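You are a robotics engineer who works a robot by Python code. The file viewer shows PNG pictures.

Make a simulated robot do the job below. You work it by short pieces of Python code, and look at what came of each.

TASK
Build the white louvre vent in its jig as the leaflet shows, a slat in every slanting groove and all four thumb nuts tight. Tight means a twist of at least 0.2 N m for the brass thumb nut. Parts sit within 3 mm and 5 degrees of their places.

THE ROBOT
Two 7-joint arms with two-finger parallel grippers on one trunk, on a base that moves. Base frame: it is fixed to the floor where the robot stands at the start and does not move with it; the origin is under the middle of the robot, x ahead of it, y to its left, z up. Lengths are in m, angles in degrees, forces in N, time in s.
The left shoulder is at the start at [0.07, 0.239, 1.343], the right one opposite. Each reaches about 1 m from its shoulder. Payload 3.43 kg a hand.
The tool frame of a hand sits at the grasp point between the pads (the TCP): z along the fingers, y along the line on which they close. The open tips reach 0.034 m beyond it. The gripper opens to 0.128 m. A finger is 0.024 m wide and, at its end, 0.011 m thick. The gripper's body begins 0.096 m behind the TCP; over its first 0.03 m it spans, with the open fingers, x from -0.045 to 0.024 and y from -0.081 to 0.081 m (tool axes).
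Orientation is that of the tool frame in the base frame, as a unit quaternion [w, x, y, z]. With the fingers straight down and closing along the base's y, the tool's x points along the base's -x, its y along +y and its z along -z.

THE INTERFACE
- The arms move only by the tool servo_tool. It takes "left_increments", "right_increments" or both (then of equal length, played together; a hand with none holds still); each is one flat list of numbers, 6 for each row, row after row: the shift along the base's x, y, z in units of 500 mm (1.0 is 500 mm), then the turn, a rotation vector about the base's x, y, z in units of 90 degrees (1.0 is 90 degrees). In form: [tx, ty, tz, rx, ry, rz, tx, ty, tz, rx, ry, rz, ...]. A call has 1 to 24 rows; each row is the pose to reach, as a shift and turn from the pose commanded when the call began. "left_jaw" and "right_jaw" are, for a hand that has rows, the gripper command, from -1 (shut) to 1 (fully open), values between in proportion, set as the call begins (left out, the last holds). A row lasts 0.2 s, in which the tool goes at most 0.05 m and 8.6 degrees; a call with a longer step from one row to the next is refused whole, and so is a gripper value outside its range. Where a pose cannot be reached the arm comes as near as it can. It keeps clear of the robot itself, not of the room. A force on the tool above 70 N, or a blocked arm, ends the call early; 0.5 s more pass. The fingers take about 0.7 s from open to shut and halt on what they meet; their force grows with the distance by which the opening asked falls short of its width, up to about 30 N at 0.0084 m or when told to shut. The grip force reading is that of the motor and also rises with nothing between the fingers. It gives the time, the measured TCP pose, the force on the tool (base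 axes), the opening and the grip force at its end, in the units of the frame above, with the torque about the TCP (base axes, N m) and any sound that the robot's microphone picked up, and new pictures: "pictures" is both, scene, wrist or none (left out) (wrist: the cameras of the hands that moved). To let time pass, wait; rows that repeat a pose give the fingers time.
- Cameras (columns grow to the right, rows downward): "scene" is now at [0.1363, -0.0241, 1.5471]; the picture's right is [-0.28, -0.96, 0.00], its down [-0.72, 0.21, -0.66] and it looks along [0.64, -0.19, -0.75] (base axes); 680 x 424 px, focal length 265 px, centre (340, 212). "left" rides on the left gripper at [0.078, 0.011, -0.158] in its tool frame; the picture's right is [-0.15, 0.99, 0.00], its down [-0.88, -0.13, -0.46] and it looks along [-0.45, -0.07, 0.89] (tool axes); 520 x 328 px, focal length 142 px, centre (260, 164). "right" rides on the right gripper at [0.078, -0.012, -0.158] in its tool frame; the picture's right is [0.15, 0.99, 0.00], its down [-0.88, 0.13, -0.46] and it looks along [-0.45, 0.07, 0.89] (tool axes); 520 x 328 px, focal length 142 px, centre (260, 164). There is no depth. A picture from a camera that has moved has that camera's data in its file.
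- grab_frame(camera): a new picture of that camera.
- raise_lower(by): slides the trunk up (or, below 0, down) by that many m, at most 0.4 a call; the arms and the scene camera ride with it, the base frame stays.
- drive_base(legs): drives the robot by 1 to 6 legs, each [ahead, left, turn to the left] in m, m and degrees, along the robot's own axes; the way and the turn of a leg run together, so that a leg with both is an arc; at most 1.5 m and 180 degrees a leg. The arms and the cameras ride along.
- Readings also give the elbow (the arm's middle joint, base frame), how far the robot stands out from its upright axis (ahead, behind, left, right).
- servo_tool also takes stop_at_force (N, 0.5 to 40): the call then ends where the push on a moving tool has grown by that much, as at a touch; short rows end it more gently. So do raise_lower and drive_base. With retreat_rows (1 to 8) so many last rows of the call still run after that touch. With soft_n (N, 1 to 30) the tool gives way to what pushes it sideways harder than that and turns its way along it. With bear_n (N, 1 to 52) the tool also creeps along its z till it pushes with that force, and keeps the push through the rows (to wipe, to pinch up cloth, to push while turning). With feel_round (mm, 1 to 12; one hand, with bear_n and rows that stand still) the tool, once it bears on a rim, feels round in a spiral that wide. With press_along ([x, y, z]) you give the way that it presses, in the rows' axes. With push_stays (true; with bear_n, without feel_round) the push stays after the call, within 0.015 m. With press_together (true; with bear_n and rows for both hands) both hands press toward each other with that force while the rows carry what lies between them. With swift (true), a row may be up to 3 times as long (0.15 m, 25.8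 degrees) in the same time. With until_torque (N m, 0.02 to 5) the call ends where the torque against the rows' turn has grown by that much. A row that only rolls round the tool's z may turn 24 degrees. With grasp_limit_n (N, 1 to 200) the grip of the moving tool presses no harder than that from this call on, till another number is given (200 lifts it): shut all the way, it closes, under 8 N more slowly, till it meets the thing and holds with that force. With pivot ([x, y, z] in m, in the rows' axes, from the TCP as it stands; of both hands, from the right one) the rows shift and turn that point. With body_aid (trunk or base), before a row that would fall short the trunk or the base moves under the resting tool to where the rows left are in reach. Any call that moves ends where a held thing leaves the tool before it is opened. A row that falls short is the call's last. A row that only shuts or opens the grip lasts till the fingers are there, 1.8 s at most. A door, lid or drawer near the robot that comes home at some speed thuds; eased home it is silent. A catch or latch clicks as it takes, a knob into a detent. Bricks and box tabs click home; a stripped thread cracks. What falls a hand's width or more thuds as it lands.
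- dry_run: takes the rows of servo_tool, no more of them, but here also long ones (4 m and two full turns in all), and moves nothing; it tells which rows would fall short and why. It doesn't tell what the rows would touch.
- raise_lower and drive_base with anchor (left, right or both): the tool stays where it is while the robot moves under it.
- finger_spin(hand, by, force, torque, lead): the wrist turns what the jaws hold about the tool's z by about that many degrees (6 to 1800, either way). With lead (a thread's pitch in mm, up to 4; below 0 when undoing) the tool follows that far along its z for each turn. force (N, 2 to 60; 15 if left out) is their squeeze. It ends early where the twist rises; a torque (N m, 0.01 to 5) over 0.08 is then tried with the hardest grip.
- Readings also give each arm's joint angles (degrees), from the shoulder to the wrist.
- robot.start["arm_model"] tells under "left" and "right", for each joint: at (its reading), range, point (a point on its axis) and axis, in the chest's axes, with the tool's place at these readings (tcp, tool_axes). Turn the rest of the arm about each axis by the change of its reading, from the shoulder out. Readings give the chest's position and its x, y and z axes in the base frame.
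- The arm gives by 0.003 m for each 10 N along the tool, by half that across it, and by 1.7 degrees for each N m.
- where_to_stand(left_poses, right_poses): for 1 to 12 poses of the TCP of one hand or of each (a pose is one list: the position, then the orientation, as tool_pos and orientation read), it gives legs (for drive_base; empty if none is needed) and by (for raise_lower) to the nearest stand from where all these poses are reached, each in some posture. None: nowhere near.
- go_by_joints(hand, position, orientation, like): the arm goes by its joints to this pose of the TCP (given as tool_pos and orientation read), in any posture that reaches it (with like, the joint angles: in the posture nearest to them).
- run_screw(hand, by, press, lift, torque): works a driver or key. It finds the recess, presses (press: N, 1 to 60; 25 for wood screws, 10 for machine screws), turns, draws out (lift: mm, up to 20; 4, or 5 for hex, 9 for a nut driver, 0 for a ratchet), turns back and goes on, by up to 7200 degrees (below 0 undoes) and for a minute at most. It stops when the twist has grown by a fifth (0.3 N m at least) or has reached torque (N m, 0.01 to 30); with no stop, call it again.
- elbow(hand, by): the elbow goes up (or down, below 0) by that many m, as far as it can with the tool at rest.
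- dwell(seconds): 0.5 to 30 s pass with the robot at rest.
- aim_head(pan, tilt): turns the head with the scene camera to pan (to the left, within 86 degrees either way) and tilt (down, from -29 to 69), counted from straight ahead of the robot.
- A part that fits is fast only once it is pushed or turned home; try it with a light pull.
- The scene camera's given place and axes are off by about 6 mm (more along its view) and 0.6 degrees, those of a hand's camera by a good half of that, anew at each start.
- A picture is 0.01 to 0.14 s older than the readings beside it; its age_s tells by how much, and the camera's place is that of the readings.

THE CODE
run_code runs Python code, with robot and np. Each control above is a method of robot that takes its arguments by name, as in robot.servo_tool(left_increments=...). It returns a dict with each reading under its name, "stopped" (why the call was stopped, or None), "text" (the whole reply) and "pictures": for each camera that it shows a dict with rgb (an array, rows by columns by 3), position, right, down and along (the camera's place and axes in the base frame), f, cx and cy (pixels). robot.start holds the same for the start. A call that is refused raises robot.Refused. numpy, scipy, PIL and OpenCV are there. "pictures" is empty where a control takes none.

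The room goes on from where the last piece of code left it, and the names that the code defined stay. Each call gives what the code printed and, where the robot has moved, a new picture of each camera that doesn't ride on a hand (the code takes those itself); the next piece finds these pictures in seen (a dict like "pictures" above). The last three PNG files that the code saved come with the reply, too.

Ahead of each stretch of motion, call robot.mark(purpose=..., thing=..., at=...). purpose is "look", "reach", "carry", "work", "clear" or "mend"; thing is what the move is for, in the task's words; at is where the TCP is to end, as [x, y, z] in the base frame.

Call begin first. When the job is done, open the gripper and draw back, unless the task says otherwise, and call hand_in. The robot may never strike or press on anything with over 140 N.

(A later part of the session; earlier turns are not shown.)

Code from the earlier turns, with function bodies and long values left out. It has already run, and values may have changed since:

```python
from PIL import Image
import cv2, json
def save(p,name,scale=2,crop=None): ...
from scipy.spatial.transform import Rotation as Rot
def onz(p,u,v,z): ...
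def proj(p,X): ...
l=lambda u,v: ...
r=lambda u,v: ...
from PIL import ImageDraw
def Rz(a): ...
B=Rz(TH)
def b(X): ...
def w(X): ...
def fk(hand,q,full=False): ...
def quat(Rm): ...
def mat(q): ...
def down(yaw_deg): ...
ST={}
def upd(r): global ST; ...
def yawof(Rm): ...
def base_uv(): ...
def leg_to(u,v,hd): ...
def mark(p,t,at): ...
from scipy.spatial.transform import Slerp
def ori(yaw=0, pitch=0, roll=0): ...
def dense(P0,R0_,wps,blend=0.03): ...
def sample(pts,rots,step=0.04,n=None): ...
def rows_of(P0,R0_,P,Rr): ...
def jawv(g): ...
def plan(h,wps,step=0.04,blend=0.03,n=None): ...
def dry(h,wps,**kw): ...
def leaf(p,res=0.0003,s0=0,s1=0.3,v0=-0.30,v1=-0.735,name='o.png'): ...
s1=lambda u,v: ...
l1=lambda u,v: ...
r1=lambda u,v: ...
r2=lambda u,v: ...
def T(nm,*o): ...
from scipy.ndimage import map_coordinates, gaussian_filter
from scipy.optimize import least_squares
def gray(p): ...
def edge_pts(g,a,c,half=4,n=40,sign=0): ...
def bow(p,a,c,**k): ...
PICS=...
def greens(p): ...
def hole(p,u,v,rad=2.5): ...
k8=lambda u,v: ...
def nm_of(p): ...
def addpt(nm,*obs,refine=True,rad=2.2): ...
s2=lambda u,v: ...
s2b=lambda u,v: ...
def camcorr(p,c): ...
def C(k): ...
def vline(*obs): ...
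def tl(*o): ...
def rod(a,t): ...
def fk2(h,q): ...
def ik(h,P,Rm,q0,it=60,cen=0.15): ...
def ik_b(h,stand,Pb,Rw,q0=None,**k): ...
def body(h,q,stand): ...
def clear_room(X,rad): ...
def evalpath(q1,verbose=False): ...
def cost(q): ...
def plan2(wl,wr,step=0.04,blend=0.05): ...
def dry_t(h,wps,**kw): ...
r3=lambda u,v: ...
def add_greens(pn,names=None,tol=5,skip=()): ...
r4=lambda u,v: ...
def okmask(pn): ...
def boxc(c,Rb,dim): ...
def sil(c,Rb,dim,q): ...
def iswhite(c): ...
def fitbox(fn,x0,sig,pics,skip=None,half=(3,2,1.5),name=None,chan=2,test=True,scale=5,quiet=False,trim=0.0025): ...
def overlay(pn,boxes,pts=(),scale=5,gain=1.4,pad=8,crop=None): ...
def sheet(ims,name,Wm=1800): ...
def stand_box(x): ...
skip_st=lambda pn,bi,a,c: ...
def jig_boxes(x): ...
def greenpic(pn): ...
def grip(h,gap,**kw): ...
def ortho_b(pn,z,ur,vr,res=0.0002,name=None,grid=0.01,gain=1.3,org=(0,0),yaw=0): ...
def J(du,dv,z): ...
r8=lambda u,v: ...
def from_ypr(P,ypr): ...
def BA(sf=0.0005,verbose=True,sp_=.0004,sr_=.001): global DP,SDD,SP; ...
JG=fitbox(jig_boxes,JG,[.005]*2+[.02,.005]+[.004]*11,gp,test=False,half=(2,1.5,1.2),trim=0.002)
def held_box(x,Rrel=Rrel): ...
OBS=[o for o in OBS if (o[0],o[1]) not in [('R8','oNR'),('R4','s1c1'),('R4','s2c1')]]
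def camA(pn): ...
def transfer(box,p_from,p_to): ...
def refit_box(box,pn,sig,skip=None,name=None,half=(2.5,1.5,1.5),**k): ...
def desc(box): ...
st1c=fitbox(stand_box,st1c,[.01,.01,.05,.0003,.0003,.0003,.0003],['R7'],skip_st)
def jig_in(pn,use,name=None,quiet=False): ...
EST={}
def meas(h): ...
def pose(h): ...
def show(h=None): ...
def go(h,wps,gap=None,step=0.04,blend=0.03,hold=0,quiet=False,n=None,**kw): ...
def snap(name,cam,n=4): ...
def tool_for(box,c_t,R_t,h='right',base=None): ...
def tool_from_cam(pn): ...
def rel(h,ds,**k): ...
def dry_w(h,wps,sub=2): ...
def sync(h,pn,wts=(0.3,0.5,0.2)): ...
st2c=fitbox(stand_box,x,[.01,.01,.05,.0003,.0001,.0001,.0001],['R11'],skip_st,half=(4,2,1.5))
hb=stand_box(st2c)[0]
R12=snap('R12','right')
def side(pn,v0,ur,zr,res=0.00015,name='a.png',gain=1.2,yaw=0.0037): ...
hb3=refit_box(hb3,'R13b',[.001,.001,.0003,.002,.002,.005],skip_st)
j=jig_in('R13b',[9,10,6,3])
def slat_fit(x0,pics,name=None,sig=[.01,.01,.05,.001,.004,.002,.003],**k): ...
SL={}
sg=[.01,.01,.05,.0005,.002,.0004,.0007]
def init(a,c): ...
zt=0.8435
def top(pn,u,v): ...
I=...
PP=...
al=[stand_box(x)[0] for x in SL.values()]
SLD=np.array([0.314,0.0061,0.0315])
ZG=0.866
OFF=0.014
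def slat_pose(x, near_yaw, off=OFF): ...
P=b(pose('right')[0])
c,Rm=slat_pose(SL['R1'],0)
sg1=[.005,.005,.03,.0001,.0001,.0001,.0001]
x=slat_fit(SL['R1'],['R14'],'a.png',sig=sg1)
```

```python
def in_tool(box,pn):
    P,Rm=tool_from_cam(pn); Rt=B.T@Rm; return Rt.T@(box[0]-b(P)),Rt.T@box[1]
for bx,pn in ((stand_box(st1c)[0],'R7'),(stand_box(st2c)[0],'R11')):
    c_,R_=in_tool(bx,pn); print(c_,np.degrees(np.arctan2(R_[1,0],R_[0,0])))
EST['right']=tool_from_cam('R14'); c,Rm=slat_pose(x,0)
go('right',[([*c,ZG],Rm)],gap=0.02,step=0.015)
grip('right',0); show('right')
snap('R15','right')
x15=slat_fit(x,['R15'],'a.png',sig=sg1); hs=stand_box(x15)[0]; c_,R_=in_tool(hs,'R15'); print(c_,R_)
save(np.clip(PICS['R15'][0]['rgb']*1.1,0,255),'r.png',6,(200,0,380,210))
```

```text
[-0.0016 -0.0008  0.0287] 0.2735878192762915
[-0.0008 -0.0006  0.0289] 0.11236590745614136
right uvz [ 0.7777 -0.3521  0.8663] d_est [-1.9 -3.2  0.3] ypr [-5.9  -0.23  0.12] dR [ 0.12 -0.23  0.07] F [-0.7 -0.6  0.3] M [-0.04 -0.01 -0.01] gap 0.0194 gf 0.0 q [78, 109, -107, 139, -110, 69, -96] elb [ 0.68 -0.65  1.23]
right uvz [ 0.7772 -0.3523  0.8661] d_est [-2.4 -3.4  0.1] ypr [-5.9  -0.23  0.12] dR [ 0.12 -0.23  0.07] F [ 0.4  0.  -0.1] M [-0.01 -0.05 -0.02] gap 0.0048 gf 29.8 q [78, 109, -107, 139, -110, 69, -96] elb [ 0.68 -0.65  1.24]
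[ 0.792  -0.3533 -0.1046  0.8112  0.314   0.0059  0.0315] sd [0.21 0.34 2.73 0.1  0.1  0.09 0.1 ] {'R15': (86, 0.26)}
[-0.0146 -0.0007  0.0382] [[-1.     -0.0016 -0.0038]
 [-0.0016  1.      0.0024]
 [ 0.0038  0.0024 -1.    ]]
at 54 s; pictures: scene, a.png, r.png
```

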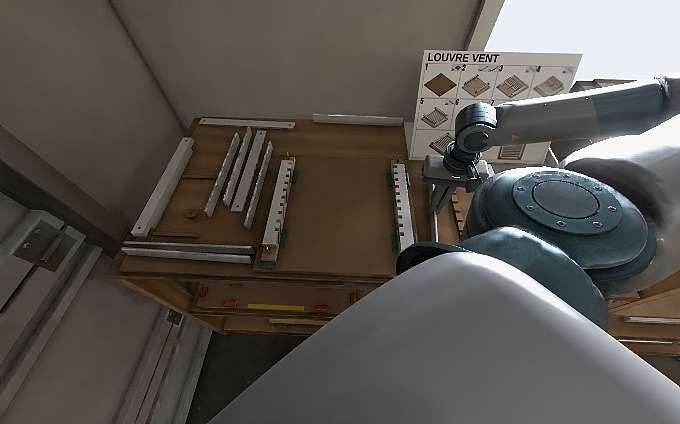

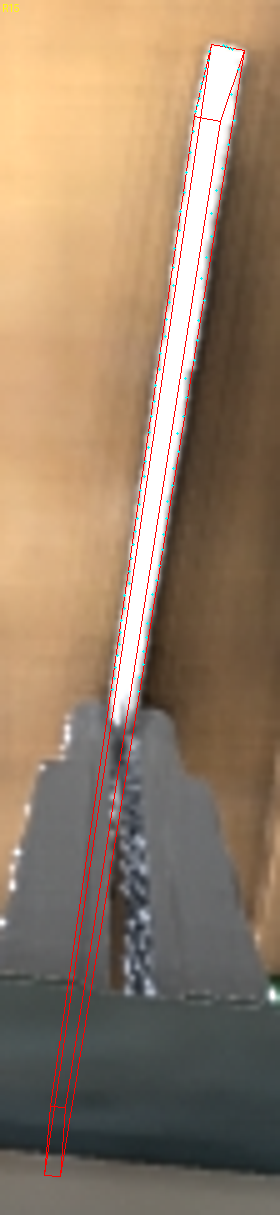

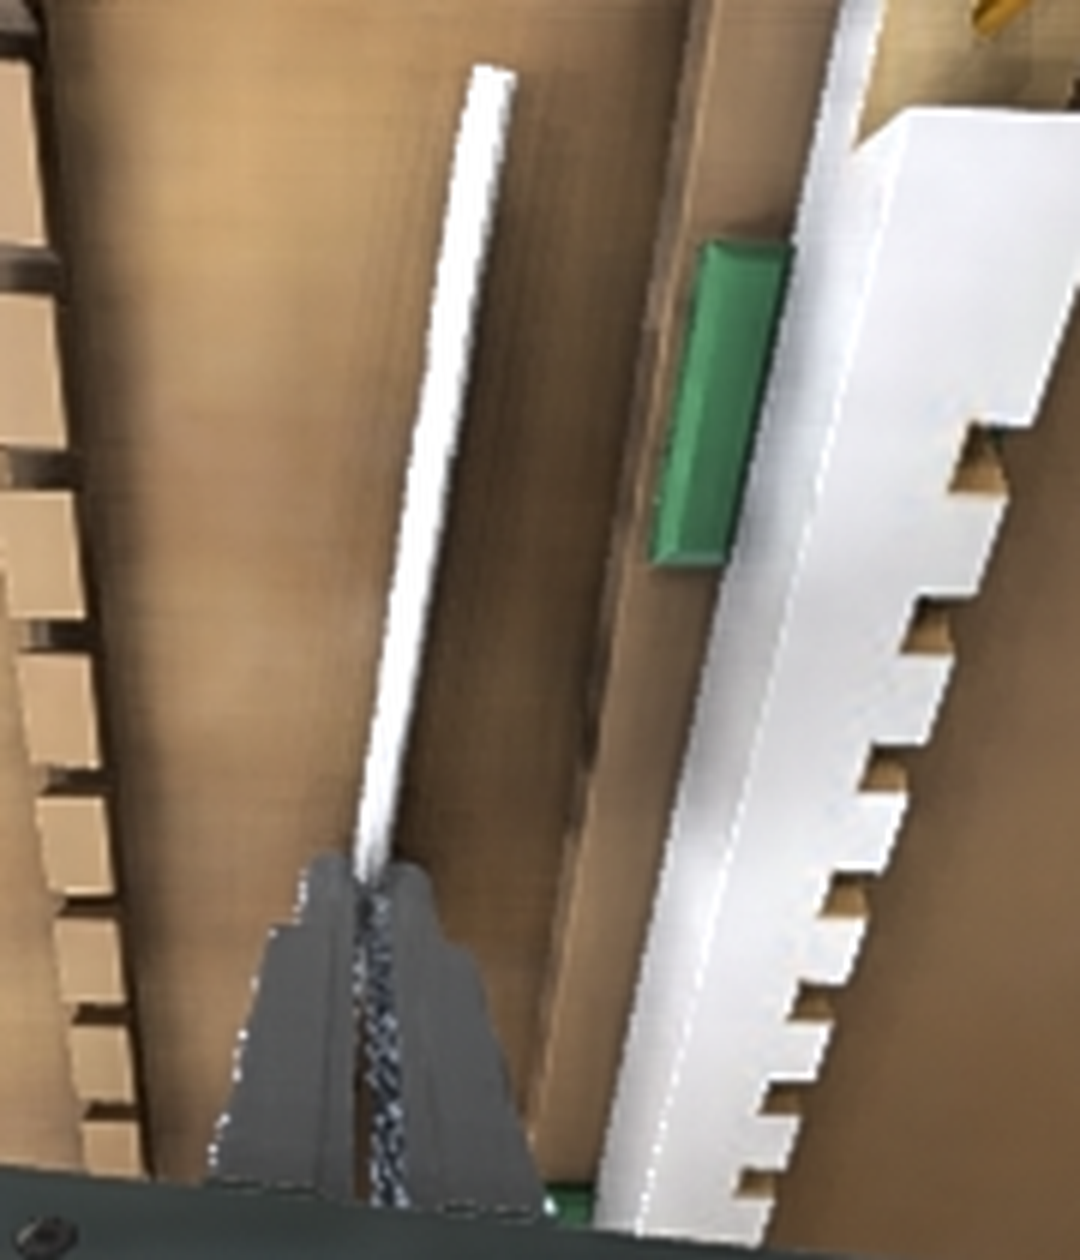

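```python
def fitsegs(fn,x0,sig,pics,half=(3,2,1.3),name=None,scale=5,quiet=False,thr=8,chan=2):
    # fn(x,pn) -> A,B,N (N points to the bright side), bench frame
    x0=np.array(x0,float);x=x0.copy();sig=np.array(sig,float);cams={pn:C(pn) for pn in pics}
    G={pn:gaussian_filter(np.asarray(cams[pn]['rgb'],np.float32)[...,chan],0.4) for pn in pics}; OK={pn:okmask(pn) for pn in pics}
    for hf in half:
        M={}
        for pn in pics:
            q=cams[pn];g=G[pn];ok=OK[pn];A,Bb,N=fn(x,pn);m_=[]
            for i in range(len(A)):
                if min((w(A[i])-q['position'])@q['along'],(w(Bb[i])-q['position'])@q['along'])<0.03: continue
                a_,c_,n_=proj(q,w(np.array([A[i],Bb[i],A[i]+0.002*N[i]])));px=np.linalg.norm(a_-c_)
                if px<1.5: continue
                t=(c_-a_)/px;nn=np.array([-t[1],t[0]]); sc=(n_-a_)@nn
                if sc>0: nn=-nn
                h_=min(hf,max(1.0,abs(sc)*2.6)); s_=np.arange(-h_-0.5,h_+0.51,0.1)
                ts=(np.arange(int(np.clip(px/1.2,2,80)))+0.5); ts/=len(ts)
                for tt,m in zip(ts,proj(q,w(A[i]+ts[:,None]*(Bb[i]-A[i])))):
                    if not(3<m[0]<g.shape[1]-3 and 3<m[1]<g.shape[0]-3) or not ok[int(m[1]),int(m[0])]: continue
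                    Q=(m+s_[:,None]*nn-0.5).astype(np.float32); pr=cv2.remap(g,Q[None,:,0],Q[None,:,1],cv2.INTER_CUBIC)[0]; d=pr[:-10]-pr[10:];k=d.argmax()
                    if k==0 or k==len(d)-1 or d[k]<thr: continue
                    m_.append((i,tt,*(m+s_[k+5]*nn),*nn))
            if m_: M[pn]=np.array(m_)
        if not M: print('no edges'); return x
        def f(xx,raw=False):
            out={}
            for pn,m in M.items():
                A,Bb,N=fn(xx,pn);i=m[:,0].astype(int);X=A[i]+m[:,1:2]*(Bb[i]-A[i]); out[pn]=((proj(cams[pn],w(X))-m[:,2:4])*m[:,4:6]).sum(1)
            if raw: return out
            e=np.concatenate(list(out.values()))/0.35; return np.concatenate([0.7*np.sign(e)*np.sqrt(np.log1p(e*e)),(xx-x0)/sig])
        so=least_squares(f,x,x_scale=np.minimum(sig,0.002));x=so.x
    sd=np.sqrt(np.diag(np.linalg.inv(so.jac.T@so.jac)))
    if not quiet: print(np.round(x,4),'sd',np.round(sd*1000,2),{pn:(len(r),round(float(np.median(np.abs(r))),2)) for pn,r in f(x,True).items()})
    if name:
        ims=[]
        for pn,m in M.items():
            q=cams[pn];H,W=q['rgb'].shape[:2];x0_,y0_=np.clip(m[:,2:4].min(0)-14,0,None).astype(int);x1,y1=np.minimum(m[:,2:4].max(0)+14,[W,H]).astype(int)
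            im=Image.fromarray(np.clip(q['rgb'][y0_:y1,x0_:x1]*1.15,0,255).astype(np.uint8)).resize(((x1-x0_)*scale,(y1-y0_)*scale),Image.BICUBIC);d=ImageDraw.Draw(im);A,Bb,N=fn(x,pn)
            for a_,c_ in zip(A,Bb):
                K=(proj(q,w(np.array([a_,c_])))-[x0_,y0_])*scale
                if np.abs(K).max()<1e4: d.line([*K[0],*K[1]],fill=(255,0,0))
            for e in (m[:,2:4]-[x0_,y0_])*scale: d.ellipse([e[0]-1,e[1]-1,e[0]+1,e[1]+1],fill=(0,255,255))
            ims.append(im)
        sheet(ims,name)
    return x
GS0,GPI,GHW,GT,HL=-0.0976,0.025,0.0049,0.006,0.1388
def stile_segs(u,v,yaw,zt,side,pn,ks=range(10),geo=None,ends=True):
    gs0,gpi,ghw,gt,hl=geo if geo is not None else (GS0,GPI,GHW,GT,HL)
    sg_=-1 if side=='L' else 1; S=[]; o=b(PICS[pn][0]['position']); nom=np.array([0.781,0.064 if side=='L' else -0.2645])
    for k in ks:
        s=gs0+gpi*k
        S+=[((s-ghw,gt+0.0015),(s-ghw,0.0145),(-1,0)),((s+ghw,gt+0.0015),(s+ghw,0.0145),(1,0)),((s-ghw+0.0015,gt),(s+ghw-0.0015,gt),(0,-1))]
    tc=(o[1]-nom[1])*sg_
    if tc>-0.016: S+=[((-hl+0.003,-0.016),(0,-0.016),(0,1)),((0,-0.016),(hl-0.003,-0.016),(0,1))]
    if tc<0.016:
        for k in range(9): S.append(((gs0+gpi*k+ghw+0.002,0.016),(gs0+gpi*(k+1)-ghw-0.002,0.016),(0,-1)))
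    if ends: S+=[((hl,-0.014),(hl,0.014),(-1,0)),((-hl,-0.014),(-hl,0.014),(1,0))]
    S=np.array(S,float); S[...,1]*=sg_; S=np.concatenate([S,np.zeros((len(S),3,1))],2)@Rz(yaw).T
    return S[:,0]+[u,v,zt],S[:,1]+[u,v,zt],S[:,2]
# groove geometry from the two gripping pictures
def fn(x,pn):
    if pn in('R9b',): return stile_segs(x[5],x[6],x[7],0.8609,'L',pn,geo=x[:5])
    return stile_segs(x[8],x[9],x[10],0.8602,'R',pn,geo=x[:5])
g_=fitsegs(fn,[GS0,GPI,GHW,GT,HL,0.7795,0.0636,0.003,0.7827,-0.2641,0.002],[.002,.001,.001,.001,.0001]+[.002,.002,.005]*2,['R9b','R13b'],name='a.png')
for pn in ('R14',):
    addpt('n1',(PICS[pn][0],542/3,329/3),rad=2.5);addpt('n2',(PICS[pn][0],552/3,495/3),rad=2);addpt('n3',(PICS[pn][0],305/3,318/3),rad=3)
addpt('n1',(R12,353/3,267/3),rad=3);addpt('n2',(R12,377/3,454/3),rad=2.2);addpt('n3',(R12,68/3,220/3),rad=3.2);addpt('rRf',(R12,323/3,614/3),rad=2.5)
add_greens('S7',['eNL','oNL','iNL','iFL','eFR','oFR'])
BA(verbose=False,sp_=0.0008,sr_=0.0008)
def fn(x,pn):
    d=x[7:10] if pn=='R14' else np.zeros(3)
    L_=stile_segs(x[0]+d[0],x[1]+d[1],x[2],x[6]+d[2],'L',pn); R_=stile_segs(x[3]+d[0],x[4]+d[1],x[5],x[6]+d[2],'R',pn)
    return [np.vstack([a,c]) for a,c in zip(L_,R_)]
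ss=fitsegs(fn,[0.7808,0.0638,0.0037,0.782,-0.2646,0.0037,0.8595,0,0,0],[.002,.002,.004]*2+[.002]+[.0006]*3,['R14','S7'],name='b.png',scale=4)
```

```text
[-0.0975  0.025   0.0047  0.006   0.1385  0.7801  0.0635  0.0033  0.7821 -0.264   0.0028] sd [0.16 0.03 0.06 0.09 0.09 0.11 0.11 1.18 0.11 0.11 1.29] {'R9b': (239, 0.14), 'R13b': (205, 0.1)}
S7 eNL [268.  264.8  81. ] [-0.1  0. ]
S7 oNL [262.3 237.5  36. ] [-2.  0.]
S7 iNL [283.3 238.7  99. ] [-0.2  0.2]
S7 iFL [295.  176.2  58. ] [-0.2 -0.1]
S7 oFR [407.2 180.   17. ] [1.  0.4]
scene [ 2.3 -0.2 -4. ] [-0.37 -0.03 -0.02] sd [1.2 1.6 1.5] [0.09 0.08 0.06]
left [ 2.4 -4.1 -7. ] [-0.01  0.14  0.1 ] sd [0.3 1.  1.6] [0.1  0.06 0.06]
right [-0.   0.2  4.4] [ 0.09 -0.16  0.37] sd [0.2 1.  1.6] [0.09 0.05 0.06]
cost 71.1 rms 0.195 SP [ 0.0228  0.0301  0.0549 -0.1015]
[('S2', 'st1R', [0.0, 0.8]), ('S2', 'st1L', [-0.1, 0.9]), ('L1', 'st1L', [-0.2, 0.7]), ('S2', 'lfTL', [0.1, 0.7]), ('R8', 'iFR', [-0.2, 0.8]), ('S7', 'oNL', [1.7, 0.1]), ('S7', 'oFR', [-1.0, -0.3])]
[ 0.7804  0.0636  0.0042  0.782  -0.2638  0.0026  0.8587 -0.0001  0.     -0.0004] sd [0.37 0.2  1.72 0.31 0.18 1.49 0.41 0.32 0.25 0.35] {'R14': (235, 0.1), 'S7': (282, 0.11)}
at 54 s; pictures: a.png, b.png
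```

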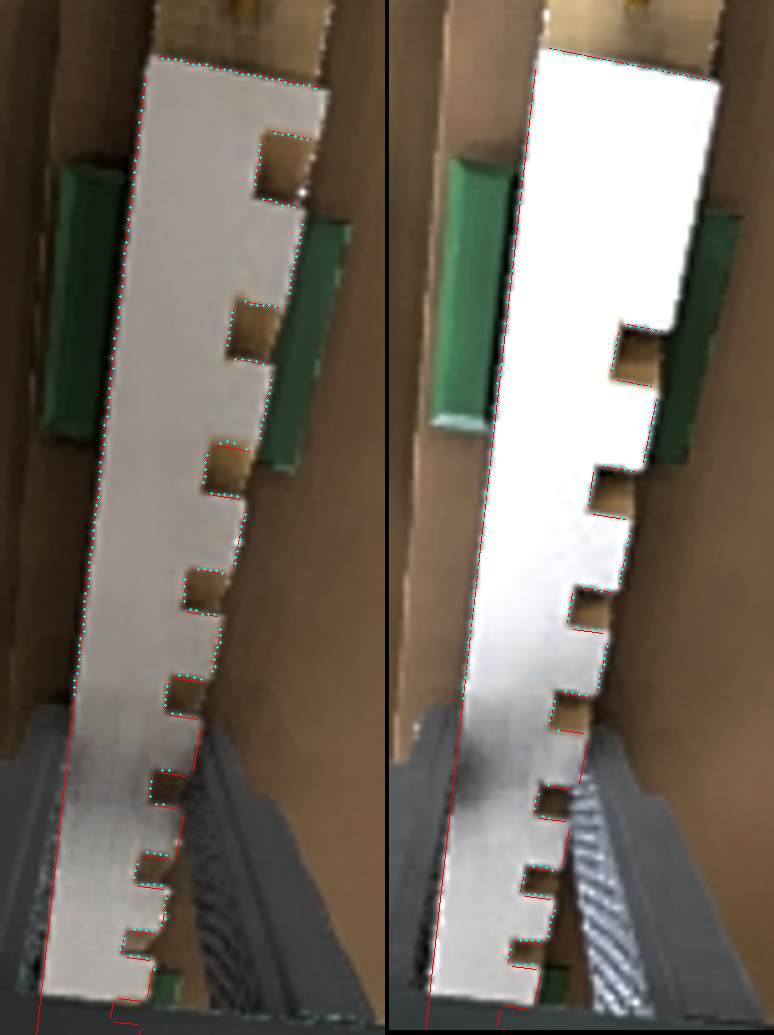

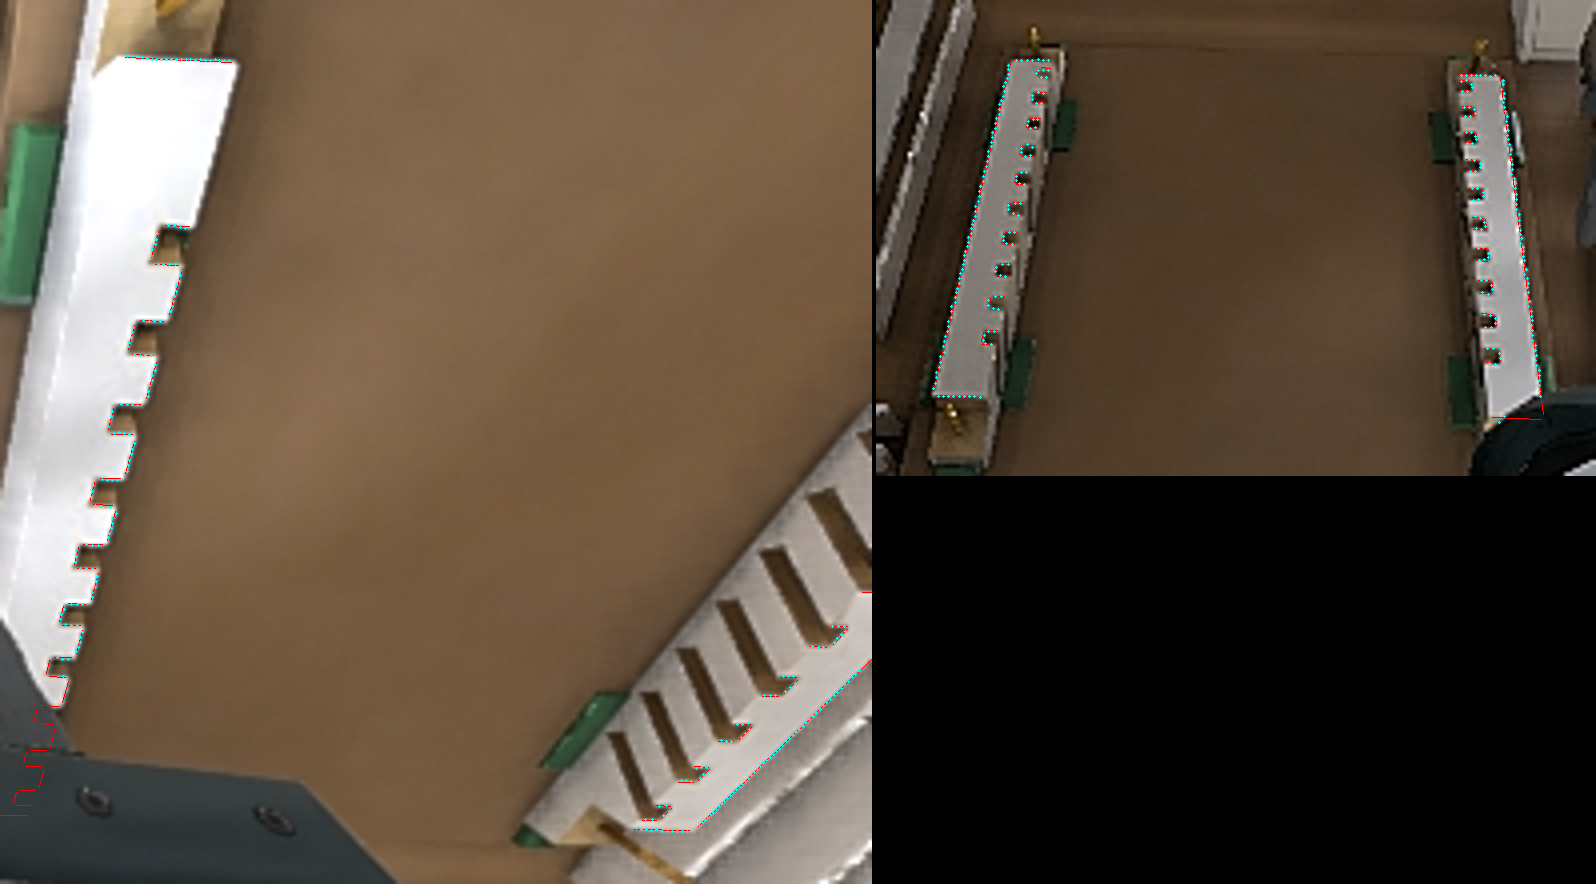

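```python
OBS=[o for o in OBS if (o[0],o[1]) not in [('S7','oNL'),('S7','oFR')]]
GS0,GHW,HL=-0.0975,0.0047,0.1385
STL=np.array([0.7804,0.0636,0.0038]); STR=np.array([0.7820,-0.2638,0.003]); ZS=0.8587; SH=0.034
def gframe(k,L_=None,zt=None):
    d=np.zeros(2) if L_ is None else L_[:2]-STL[:2]; s=GS0+GPI*k
    a=STL[:2]+d+s*np.array([np.cos(STL[2]),np.sin(STL[2])]); c=STR[:2]+d+s*np.array([np.cos(STR[2]),np.sin(STR[2])])
    el=np.append((a-c)/np.linalg.norm(a-c),0); eu=np.array([el[1],-el[0],0]); ez=np.array([0,0,1.])
    return np.append((a+c)/2,ZS if zt is None else zt),el,(-eu-ez)/2**.5,(-eu+ez)/2**.5
def slat_target(box,gf,s,n,l=0,tilt=0):
    O,el,es,en=gf; Rt=np.stack([el,np.cross(es,el),es],1); Rb=Rt@np.diag(np.sign(np.diag(in_sign)))
    if tilt: Rb=Rot.from_rotvec(np.cross(el,es)*np.radians(tilt)).as_matrix()@Rb
    return tool_for(box,O+el*l+es*(s-SH/2)+en*n,Rb)
def slat_state(box,gf):
    O,el,es,en=gf; c,Rb,dim=box; ax=Rb[:,0]*np.sign(Rb[:,0]@el); dn=Rb[:,2]*np.sign(Rb[:,2]@es); out=[]
    for nm,t in (('left',0.157),('right',-0.157)):
        d=c+ax*t+dn*SH/2-O; out.append('%s s %.1f n %.1f'%(nm,d@es*1000,d@en*1000))
    return 'l %.1f | '%((c-O)@el*1000)+' | '.join(out)+' | lean %.2f'%np.degrees(np.arcsin(dn@en))
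in_sign=in_tool(hs,'R15')[1]
sync('right','R15',(0.15,0.85,0)); hsE=(hs[0],hs[1],hs[2])
gf=gframe(0); pt=slat_target(hs,gf,-0.011,0.004); P,Rm=pose('right'); P=b(P)
mid=Slerp([0,1],Rot.from_matrix([Rm,pt[1]]))
wps=[(P+[0.003,0,0.075],None),([0.76,-0.22,0.955],mid(0.55).as_matrix()),(pt[0]+[0.012,0,0.035],pt[1]),pt]
print(dry_w('right',wps))
mark('carry','slat',slat_target(hs,gf,0.0375,0)[0])
go('right',wps,blend=0.03)
snap('R16','right'); save(np.clip(PICS['R16'][0]['rgb']*1.1,0,255),'r.png',3,(0,0,520,230))
```

```text
sync: tool-est [-2.4 -3.4  0.1] cam-est [-2.2 -2.3 -0.9]
every row is in reach
right uvz [ 0.7271 -0.0866  0.9078] d_est [-0.9 -1.2 -0.3] ypr [-89.44  45.28  -0.49] dR [-0.01  0.42 -0.11] F [ 0.2 -0.2 -1.1] M [ 0.04 -0.03  0.  ] gap 0.0048 gf 30.1 q [77, 67, -96, 112, -56, 79, -10] elb [ 0.87 -0.41  1.17]
at 58 s; pictures: scene, r.png
```

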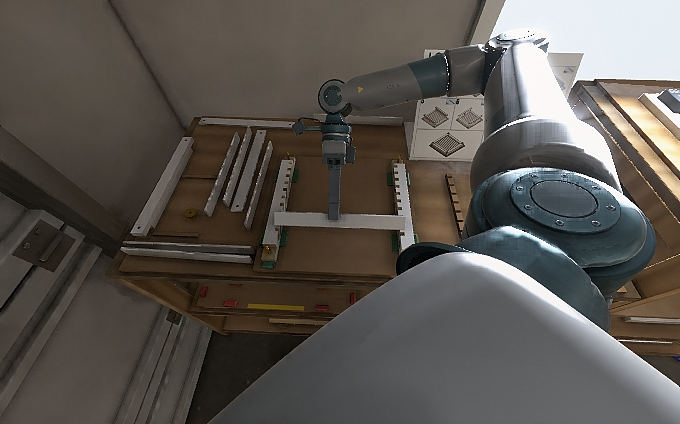

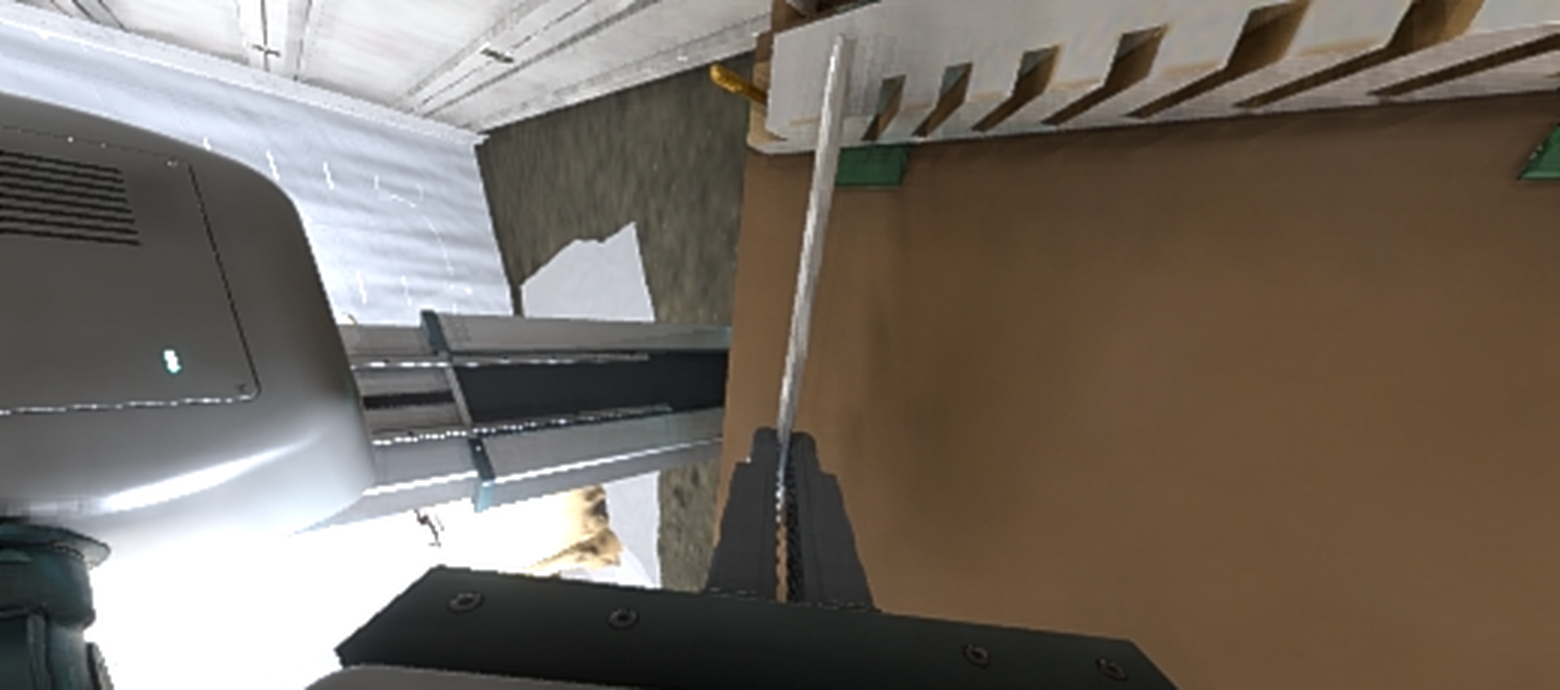

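```python
def left_in(pn,ks,name=None,quiet=False):
    fn=lambda x,p_:stile_segs(x[0],x[1],x[3],x[2],'L',p_,ks=ks)
    return fitsegs(fn,[STL[0],STL[1],ZS,STL[2]],[.002,.002,.002,.0015],[pn],half=(4,2.5,1.5,1.3),name=name,scale=5,quiet=quiet)
def held_in(box,p0,pn,name=None,quiet=False):
    return refit_box(transfer(box,p0,pn),pn,[.0002,.0006,.0002,.002,.0005,.004],name=name,quiet=quiet)
x=left_in('R16',range(1,10),'a.png'); h16=held_in(hs,'R15','R16'); gf=gframe(0,x,x[2]); print(slat_state(h16,gf))
def scene_check(pn,box,k,name=None):
    def fn(x,p_):
        L_=stile_segs(STL[0]+x[0],STL[1]+x[1],STL[2],ZS+x[2],'L',p_,ks=range(k+1,10)); R_=stile_segs(STR[0]+x[0],STR[1]+x[1],STR[2],ZS+x[2],'R',p_,ks=range(k+1,10))
        return [np.vstack([a,c]) for a,c in zip(L_,R_)]
    d=fitsegs(fn,[0,0,0],[.001]*3,[pn]); bx=(box[0]+d,box[1],np.array([0.314,0.006,0.033]))
    return d,bx
snap('S8','scene'); d,bx=scene_check('S8',(h16[0]-(gf[0]-gframe(0)[0]),h16[1],h16[2]),0)
sheet([overlay('S8',[bx],scale=10,gain=1.3),overlay('R16',[h16],scale=10,gain=1.3,crop=(245,0,320,70))],'b.png')
```

```text
[0.779  0.0635 0.8589 0.0059] sd [0.05 0.11 0.16 0.98] {'R16': (175, 0.19)}
[-0.     -0.0001 -0.      0.0002 -0.     -0.0004] sd [0.2  0.27 0.2  1.95 0.5  2.78] {'R16': (60, 0.18)}
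l -1.3 | left s -12.4 n 2.8 | right s -12.1 n 3.1 | lean 0.37
[-0.0006  0.0002  0.0005] sd [0.32 0.12 0.33] {'S8': (252, 0.12)}
at 58 s; pictures: a.png, b.png
```

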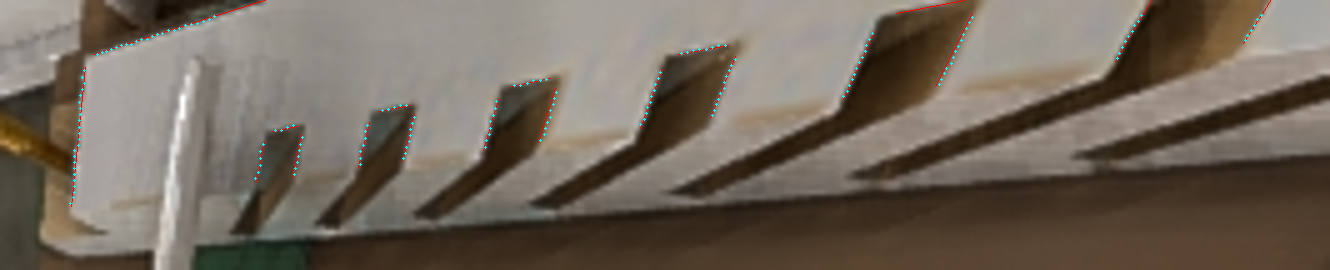

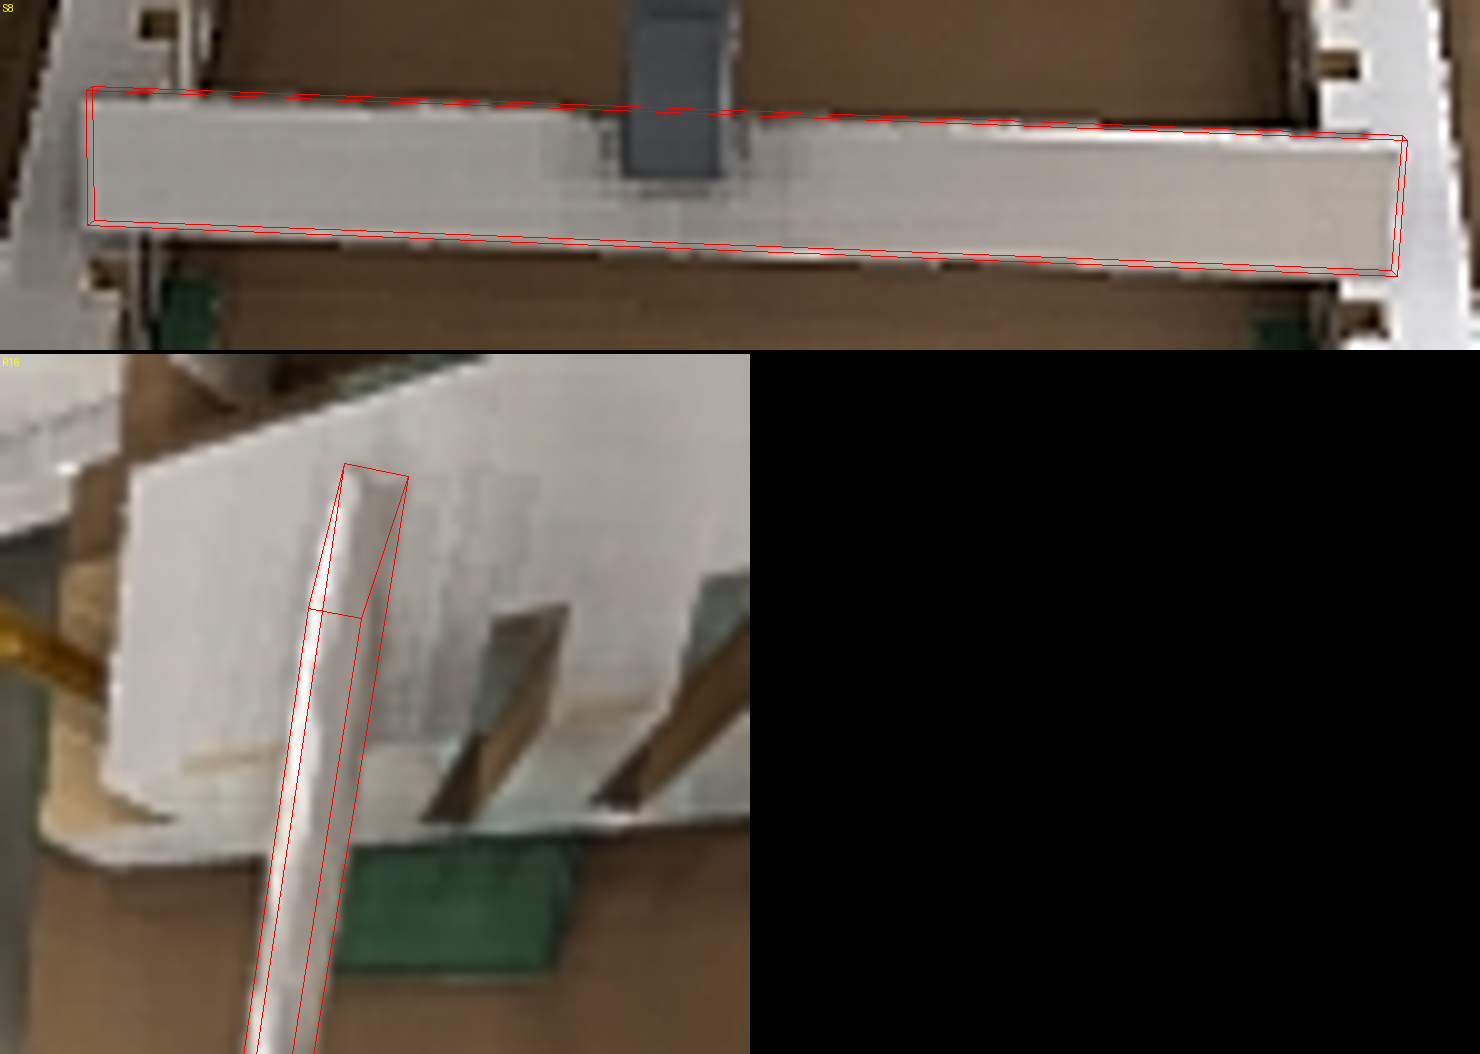

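```python
SH=0.032
EST['right']=tool_from_cam('R16')
wps=[slat_target(h16,gf,-0.006,0.003),slat_target(h16,gf,-0.002,0.0015),slat_target(h16,gf,0.0005,-0.0007)]
mark('carry','slat',slat_target(h16,gf,0.0375,0)[0])
go('right',wps,step=0.004,blend=0.001,hold=2,stop_at_force=4)
snap('R17','right'); x=left_in('R17',range(1,10)); h17=held_in(hs,'R15','R17'); gf=gframe(0,x,x[2]); print(slat_state(h17,gf))
def fs():
    O,el,es,en=gf; F=b(ST['right_contact_force']); M=b(ST['right_moment']); print('F l,s,n',np.round([F@el,F@es,F@en],1),'M l,s,n',np.round([M@el,M@es,M@en],2))
fs(); snap('S9','scene')
d,bx=scene_check('S9',(h17[0]-(gf[0]-gframe(0)[0]),h17[1],h17[2]),0)
save(np.clip(PICS['S9'][0]['rgb']*1.3,0,255),'b.png',10,(260,195,420,250))
```

```text
["stopped in row 8 (right hand): the force on the tool changed by as much as was asked; the commanded pose now lies on the row's line, as far along as the tool got"]
right uvz [ 0.7206 -0.0861  0.8982] d_est [-0.4 -0.5  2.1] ypr [-89.57  45.26   0.01] dR [ 0.41  0.35 -0.17] F [-0.8 -0.7  0.5] M [0.01 0.01 0.02] gap 0.0048 gf 30.2 q [76, 66, -96, 112, -57, 77, -10] elb [ 0.87 -0.41  1.17]
STOPPED stopped in row 8 (right hand): the force on the tool changed by as much as was asked; the commanded pose now lies on the row's line, as far along as the tool got
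[0.7787 0.0641 0.8593 0.0042] sd [0.07 0.11 0.18 0.97] {'R17': (154, 0.18)}
[ 0.     -0.0002 -0.      0.0001 -0.      0.0006] sd [0.2  0.27 0.2  1.95 0.5  2.71] {'R17': (61, 0.19)}
l 0.6 | left s -2.1 n 1.5 | right s 0.4 n 0.9 | lean 0.50
F l,s,n [-0.7  0.2  0.9] M l,s,n [ 0.01 -0.02  0.01]
[-0.0008  0.0002  0.0006] sd [0.32 0.12 0.33] {'S9': (262, 0.16)}
at 60 s; pictures: scene, b.png
```

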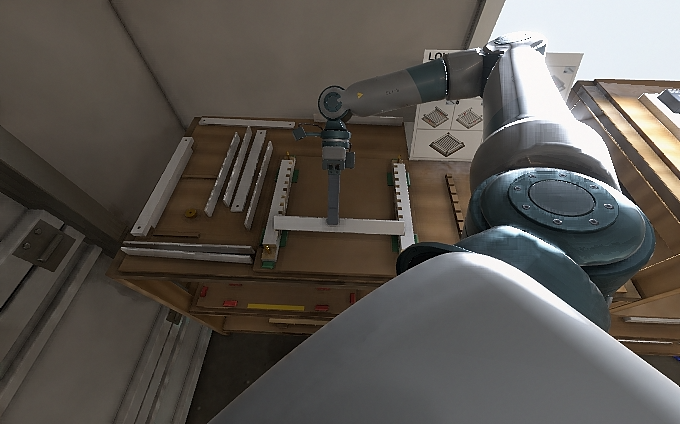

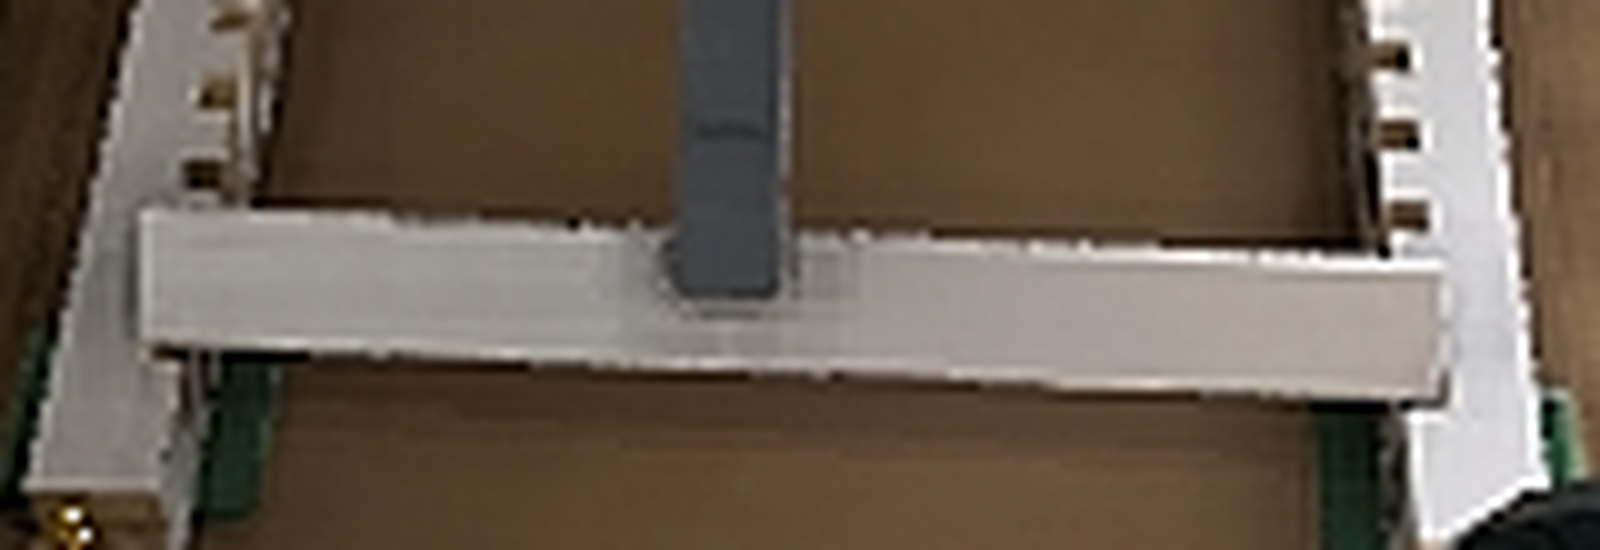

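```python
EST['right']=tool_from_cam('R17')
wps=[slat_target(h17,gf,-0.001,0.0012,-0.0003),slat_target(h17,gf,0.001,-0.0005,-0.0003)]
go('right',wps,step=0.002,blend=0.0,hold=3)
snap('R18','right'); x=left_in('R18',range(1,10)); h18=held_in(hs,'R15','R18'); gf=gframe(0,x,x[2]); print(slat_state(h18,gf)); fs()
snap('S9','scene'); save(np.clip(PICS['S9'][0]['rgb']*1.3,0,255),'b.png',10,(260,195,420,250))
```

```text
right uvz [ 0.72  -0.086  0.898] d_est [-0.8 -0.5  2.2] ypr [-89.57  44.9    0.03] dR [ 0.43  0.14 -0.25] F [ 0.3 -1.5  4.5] M [ 0.27  0.19 -0.2 ] gap 0.0048 gf 29.4 q [76, 66, -96, 113, -57, 77, -10] elb [ 0.87 -0.41  1.17]
[0.7784 0.0647 0.8578 0.0049] sd [0.07 0.12 0.18 1.07] {'R18': (146, 0.14)}
[ 0.     -0.0001  0.     -0.0001  0.      0.0007] sd [0.2  0.27 0.2  1.95 0.5  2.73] {'R18': (62, 0.19)}
l -0.1 | left s -1.2 n 1.6 | right s 1.3 n 0.3 | lean 0.09
F l,s,n [-1.5 -3.4  3. ] M l,s,n [ 0.19 -0.05 -0.33]
at 62 s; pictures: scene, b.png
```

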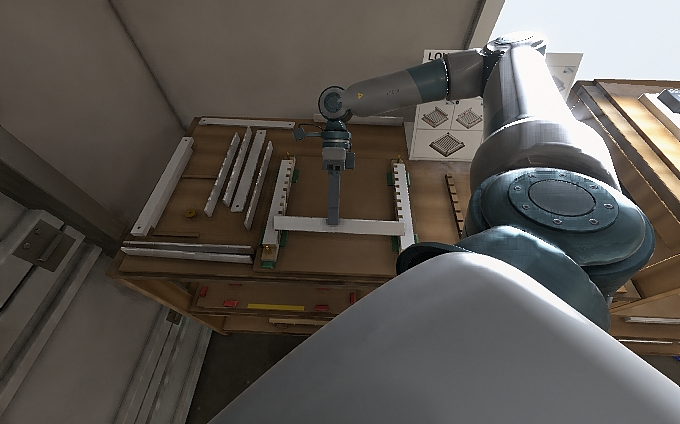

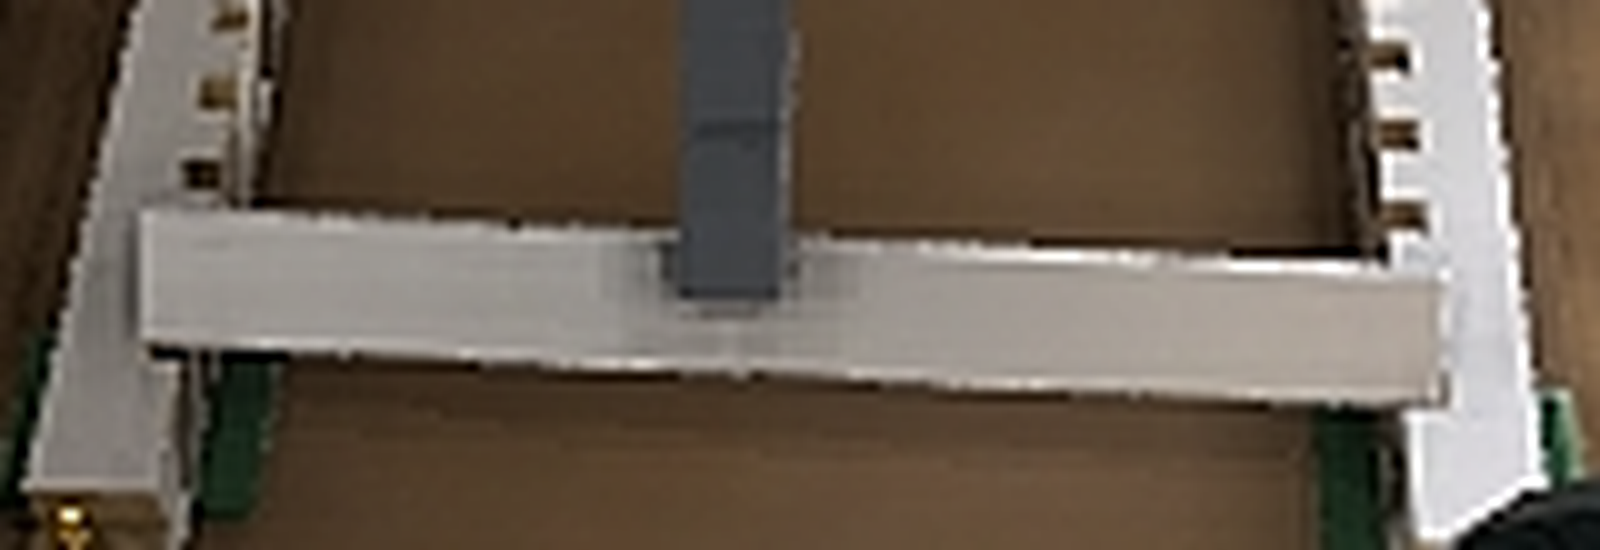

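```python
def relg(ds,**k):
    O,el,es,en=gf; return rel('right',[(el*d[0]+es*d[1]+en*d[2])/1000 for d in ds],**k)
relg([(-1.2,0,0)],step=0.002,blend=0,hold=3)
snap('R19','right'); x=left_in('R19',range(1,10)); h19=held_in(hs,'R15','R19'); gf=gframe(0,x,x[2]); print(slat_state(h19,gf)); fs()
```

```text
right uvz [ 0.7199 -0.086   0.8978] d_est [-1.   0.7  2. ] ypr [-89.61  44.98   0.13] dR [ 0.5   0.22 -0.28] F [-0.8  1.4  4.3] M [ 0.28  0.2  -0.21] gap 0.0048 gf 30.2 q [75, 66, -96, 112, -57, 77, -10] elb [ 0.87 -0.41  1.17]
[0.7785 0.0647 0.8578 0.0047] sd [0.07 0.12 0.18 1.12] {'R19': (141, 0.19)}
[ 0.     -0.0002  0.     -0.0001  0.      0.0002] sd [0.2  0.27 0.2  1.95 0.5  2.66] {'R19': (62, 0.2)}
l -0.1 | left s -1.1 n 1.6 | right s 1.4 n 0.4 | lean 0.20
F l,s,n [ 1.4 -2.5  3.6] M l,s,n [ 0.2  -0.05 -0.35]
at 63 s; pictures: scene
```

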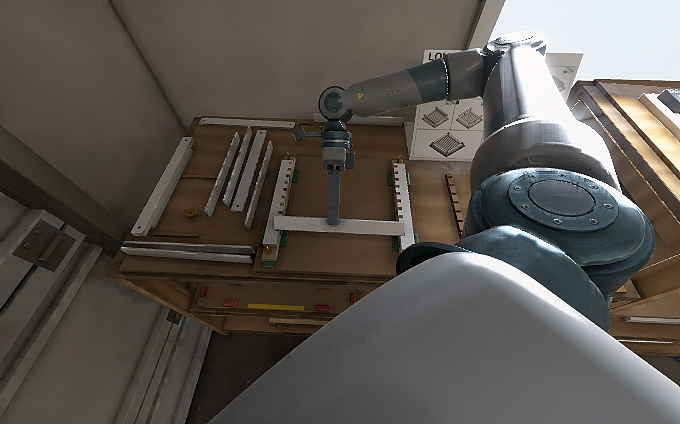

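```python
P,Rm=pose('right'); O,el,es,en=gf; up=np.array([0,0,1.])
seq=[up*0.0015-el*0.0005]*3+[-el*0.0005+up*0.0005]+[-el*0.0005]*4
def rawrows(h,ds,**kw):
    P,Rm=pose(h); rows=[float(x) for d in ds for x in (*(w(d)/0.5),0,0,0)]
    r_=upd(robot.servo_tool(**{h+'_increments':rows},**kw)); EST[h]=(P+w(ds[-1]),Rm); show(h)
    if r_['stopped']: print('STOPPED',r_['stopped']); EST[h]=meas(h)
    return r_
rawrows('right',seq)
snap('R20','right'); x=left_in('R20',range(1,10)); h20=held_in(hs,'R15','R20'); gf=gframe(0,x,x[2]); print(slat_state(h20,gf)); fs()
```

```text
right uvz [ 0.721  -0.0857  0.8978] d_est [0.2 1.4 2. ] ypr [-89.17  44.93  -0.93] dR [-0.25  0.18  0.03] F [0.1 1.1 2.2] M [-0.1   0.06 -0.04] gap 0.0048 gf 30.1 q [76, 66, -97, 112, -57, 77, -9] elb [ 0.87 -0.41  1.17]
[0.7782 0.0639 0.8585 0.0042] sd [0.09 0.14 0.19 1.39] {'R20': (126, 0.15)}
[-0.     -0.0001 -0.      0.0001 -0.     -0.0007] sd [0.2  0.27 0.2  1.95 0.5  2.77] {'R20': (61, 0.16)}
l -1.4 | left s 0.9 n -0.2 | right s -0.3 n -0.2 | lean -0.07
F l,s,n [ 1.1 -1.6  1.5] M l,s,n [0.06 0.1  0.04]
at 65 s; pictures: scene
```

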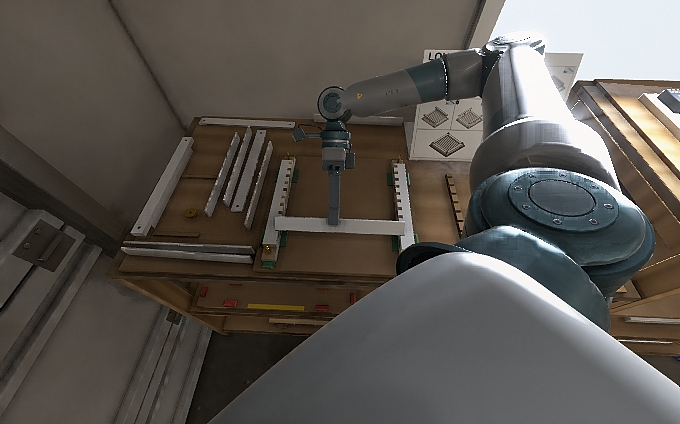

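```python
mark('work','slat',b(pose('right')[0])+gf[2]*0.037)
relg([(0.3,6,0),(0.3,39,0.5)],step=0.005,blend=0,stop_at_force=9)
snap('R21','right'); x=left_in('R21',range(1,10),'a.png'); h21=held_in(hs,'R15','R21'); gf=gframe(0,x,x[2]); print(slat_state(h21,gf)); fs()
snap('S9','scene'); save(np.clip(PICS['S9'][0]['rgb']*1.3,0,255),'b.png',10,(255,205,420,270))
```

```text
right uvz [ 0.6946 -0.0879  0.8725] d_est [ 1.7 -0.9  3.9] ypr [-88.86  44.76  -1.04] dR [-0.14  0.    0.26] F [ 3.9 -2.4  5. ] M [-0.14  0.13  0.04] gap 0.0048 gf 29.7 q [73, 65, -98, 115, -60, 73, -8] elb [ 0.87 -0.4   1.15]
[0.7796 0.0636 0.8598 0.0038] sd [0.32 2.   0.4  1.5 ] {'R21': (42, 0.2)}
[-0.0001  0.0001  0.     -0.0001  0.     -0.001 ] sd [0.18 0.26 0.2  1.95 0.5  2.64] {'R21': (71, 0.2)}
l -0.9 | left s 37.8 n -0.2 | right s 35.7 n 0.2 | lean -0.10
F l,s,n [-2.4 -6.3  0.8] M l,s,n [0.13 0.07 0.12]
at 67 s; pictures: scene, a.png, b.png
```

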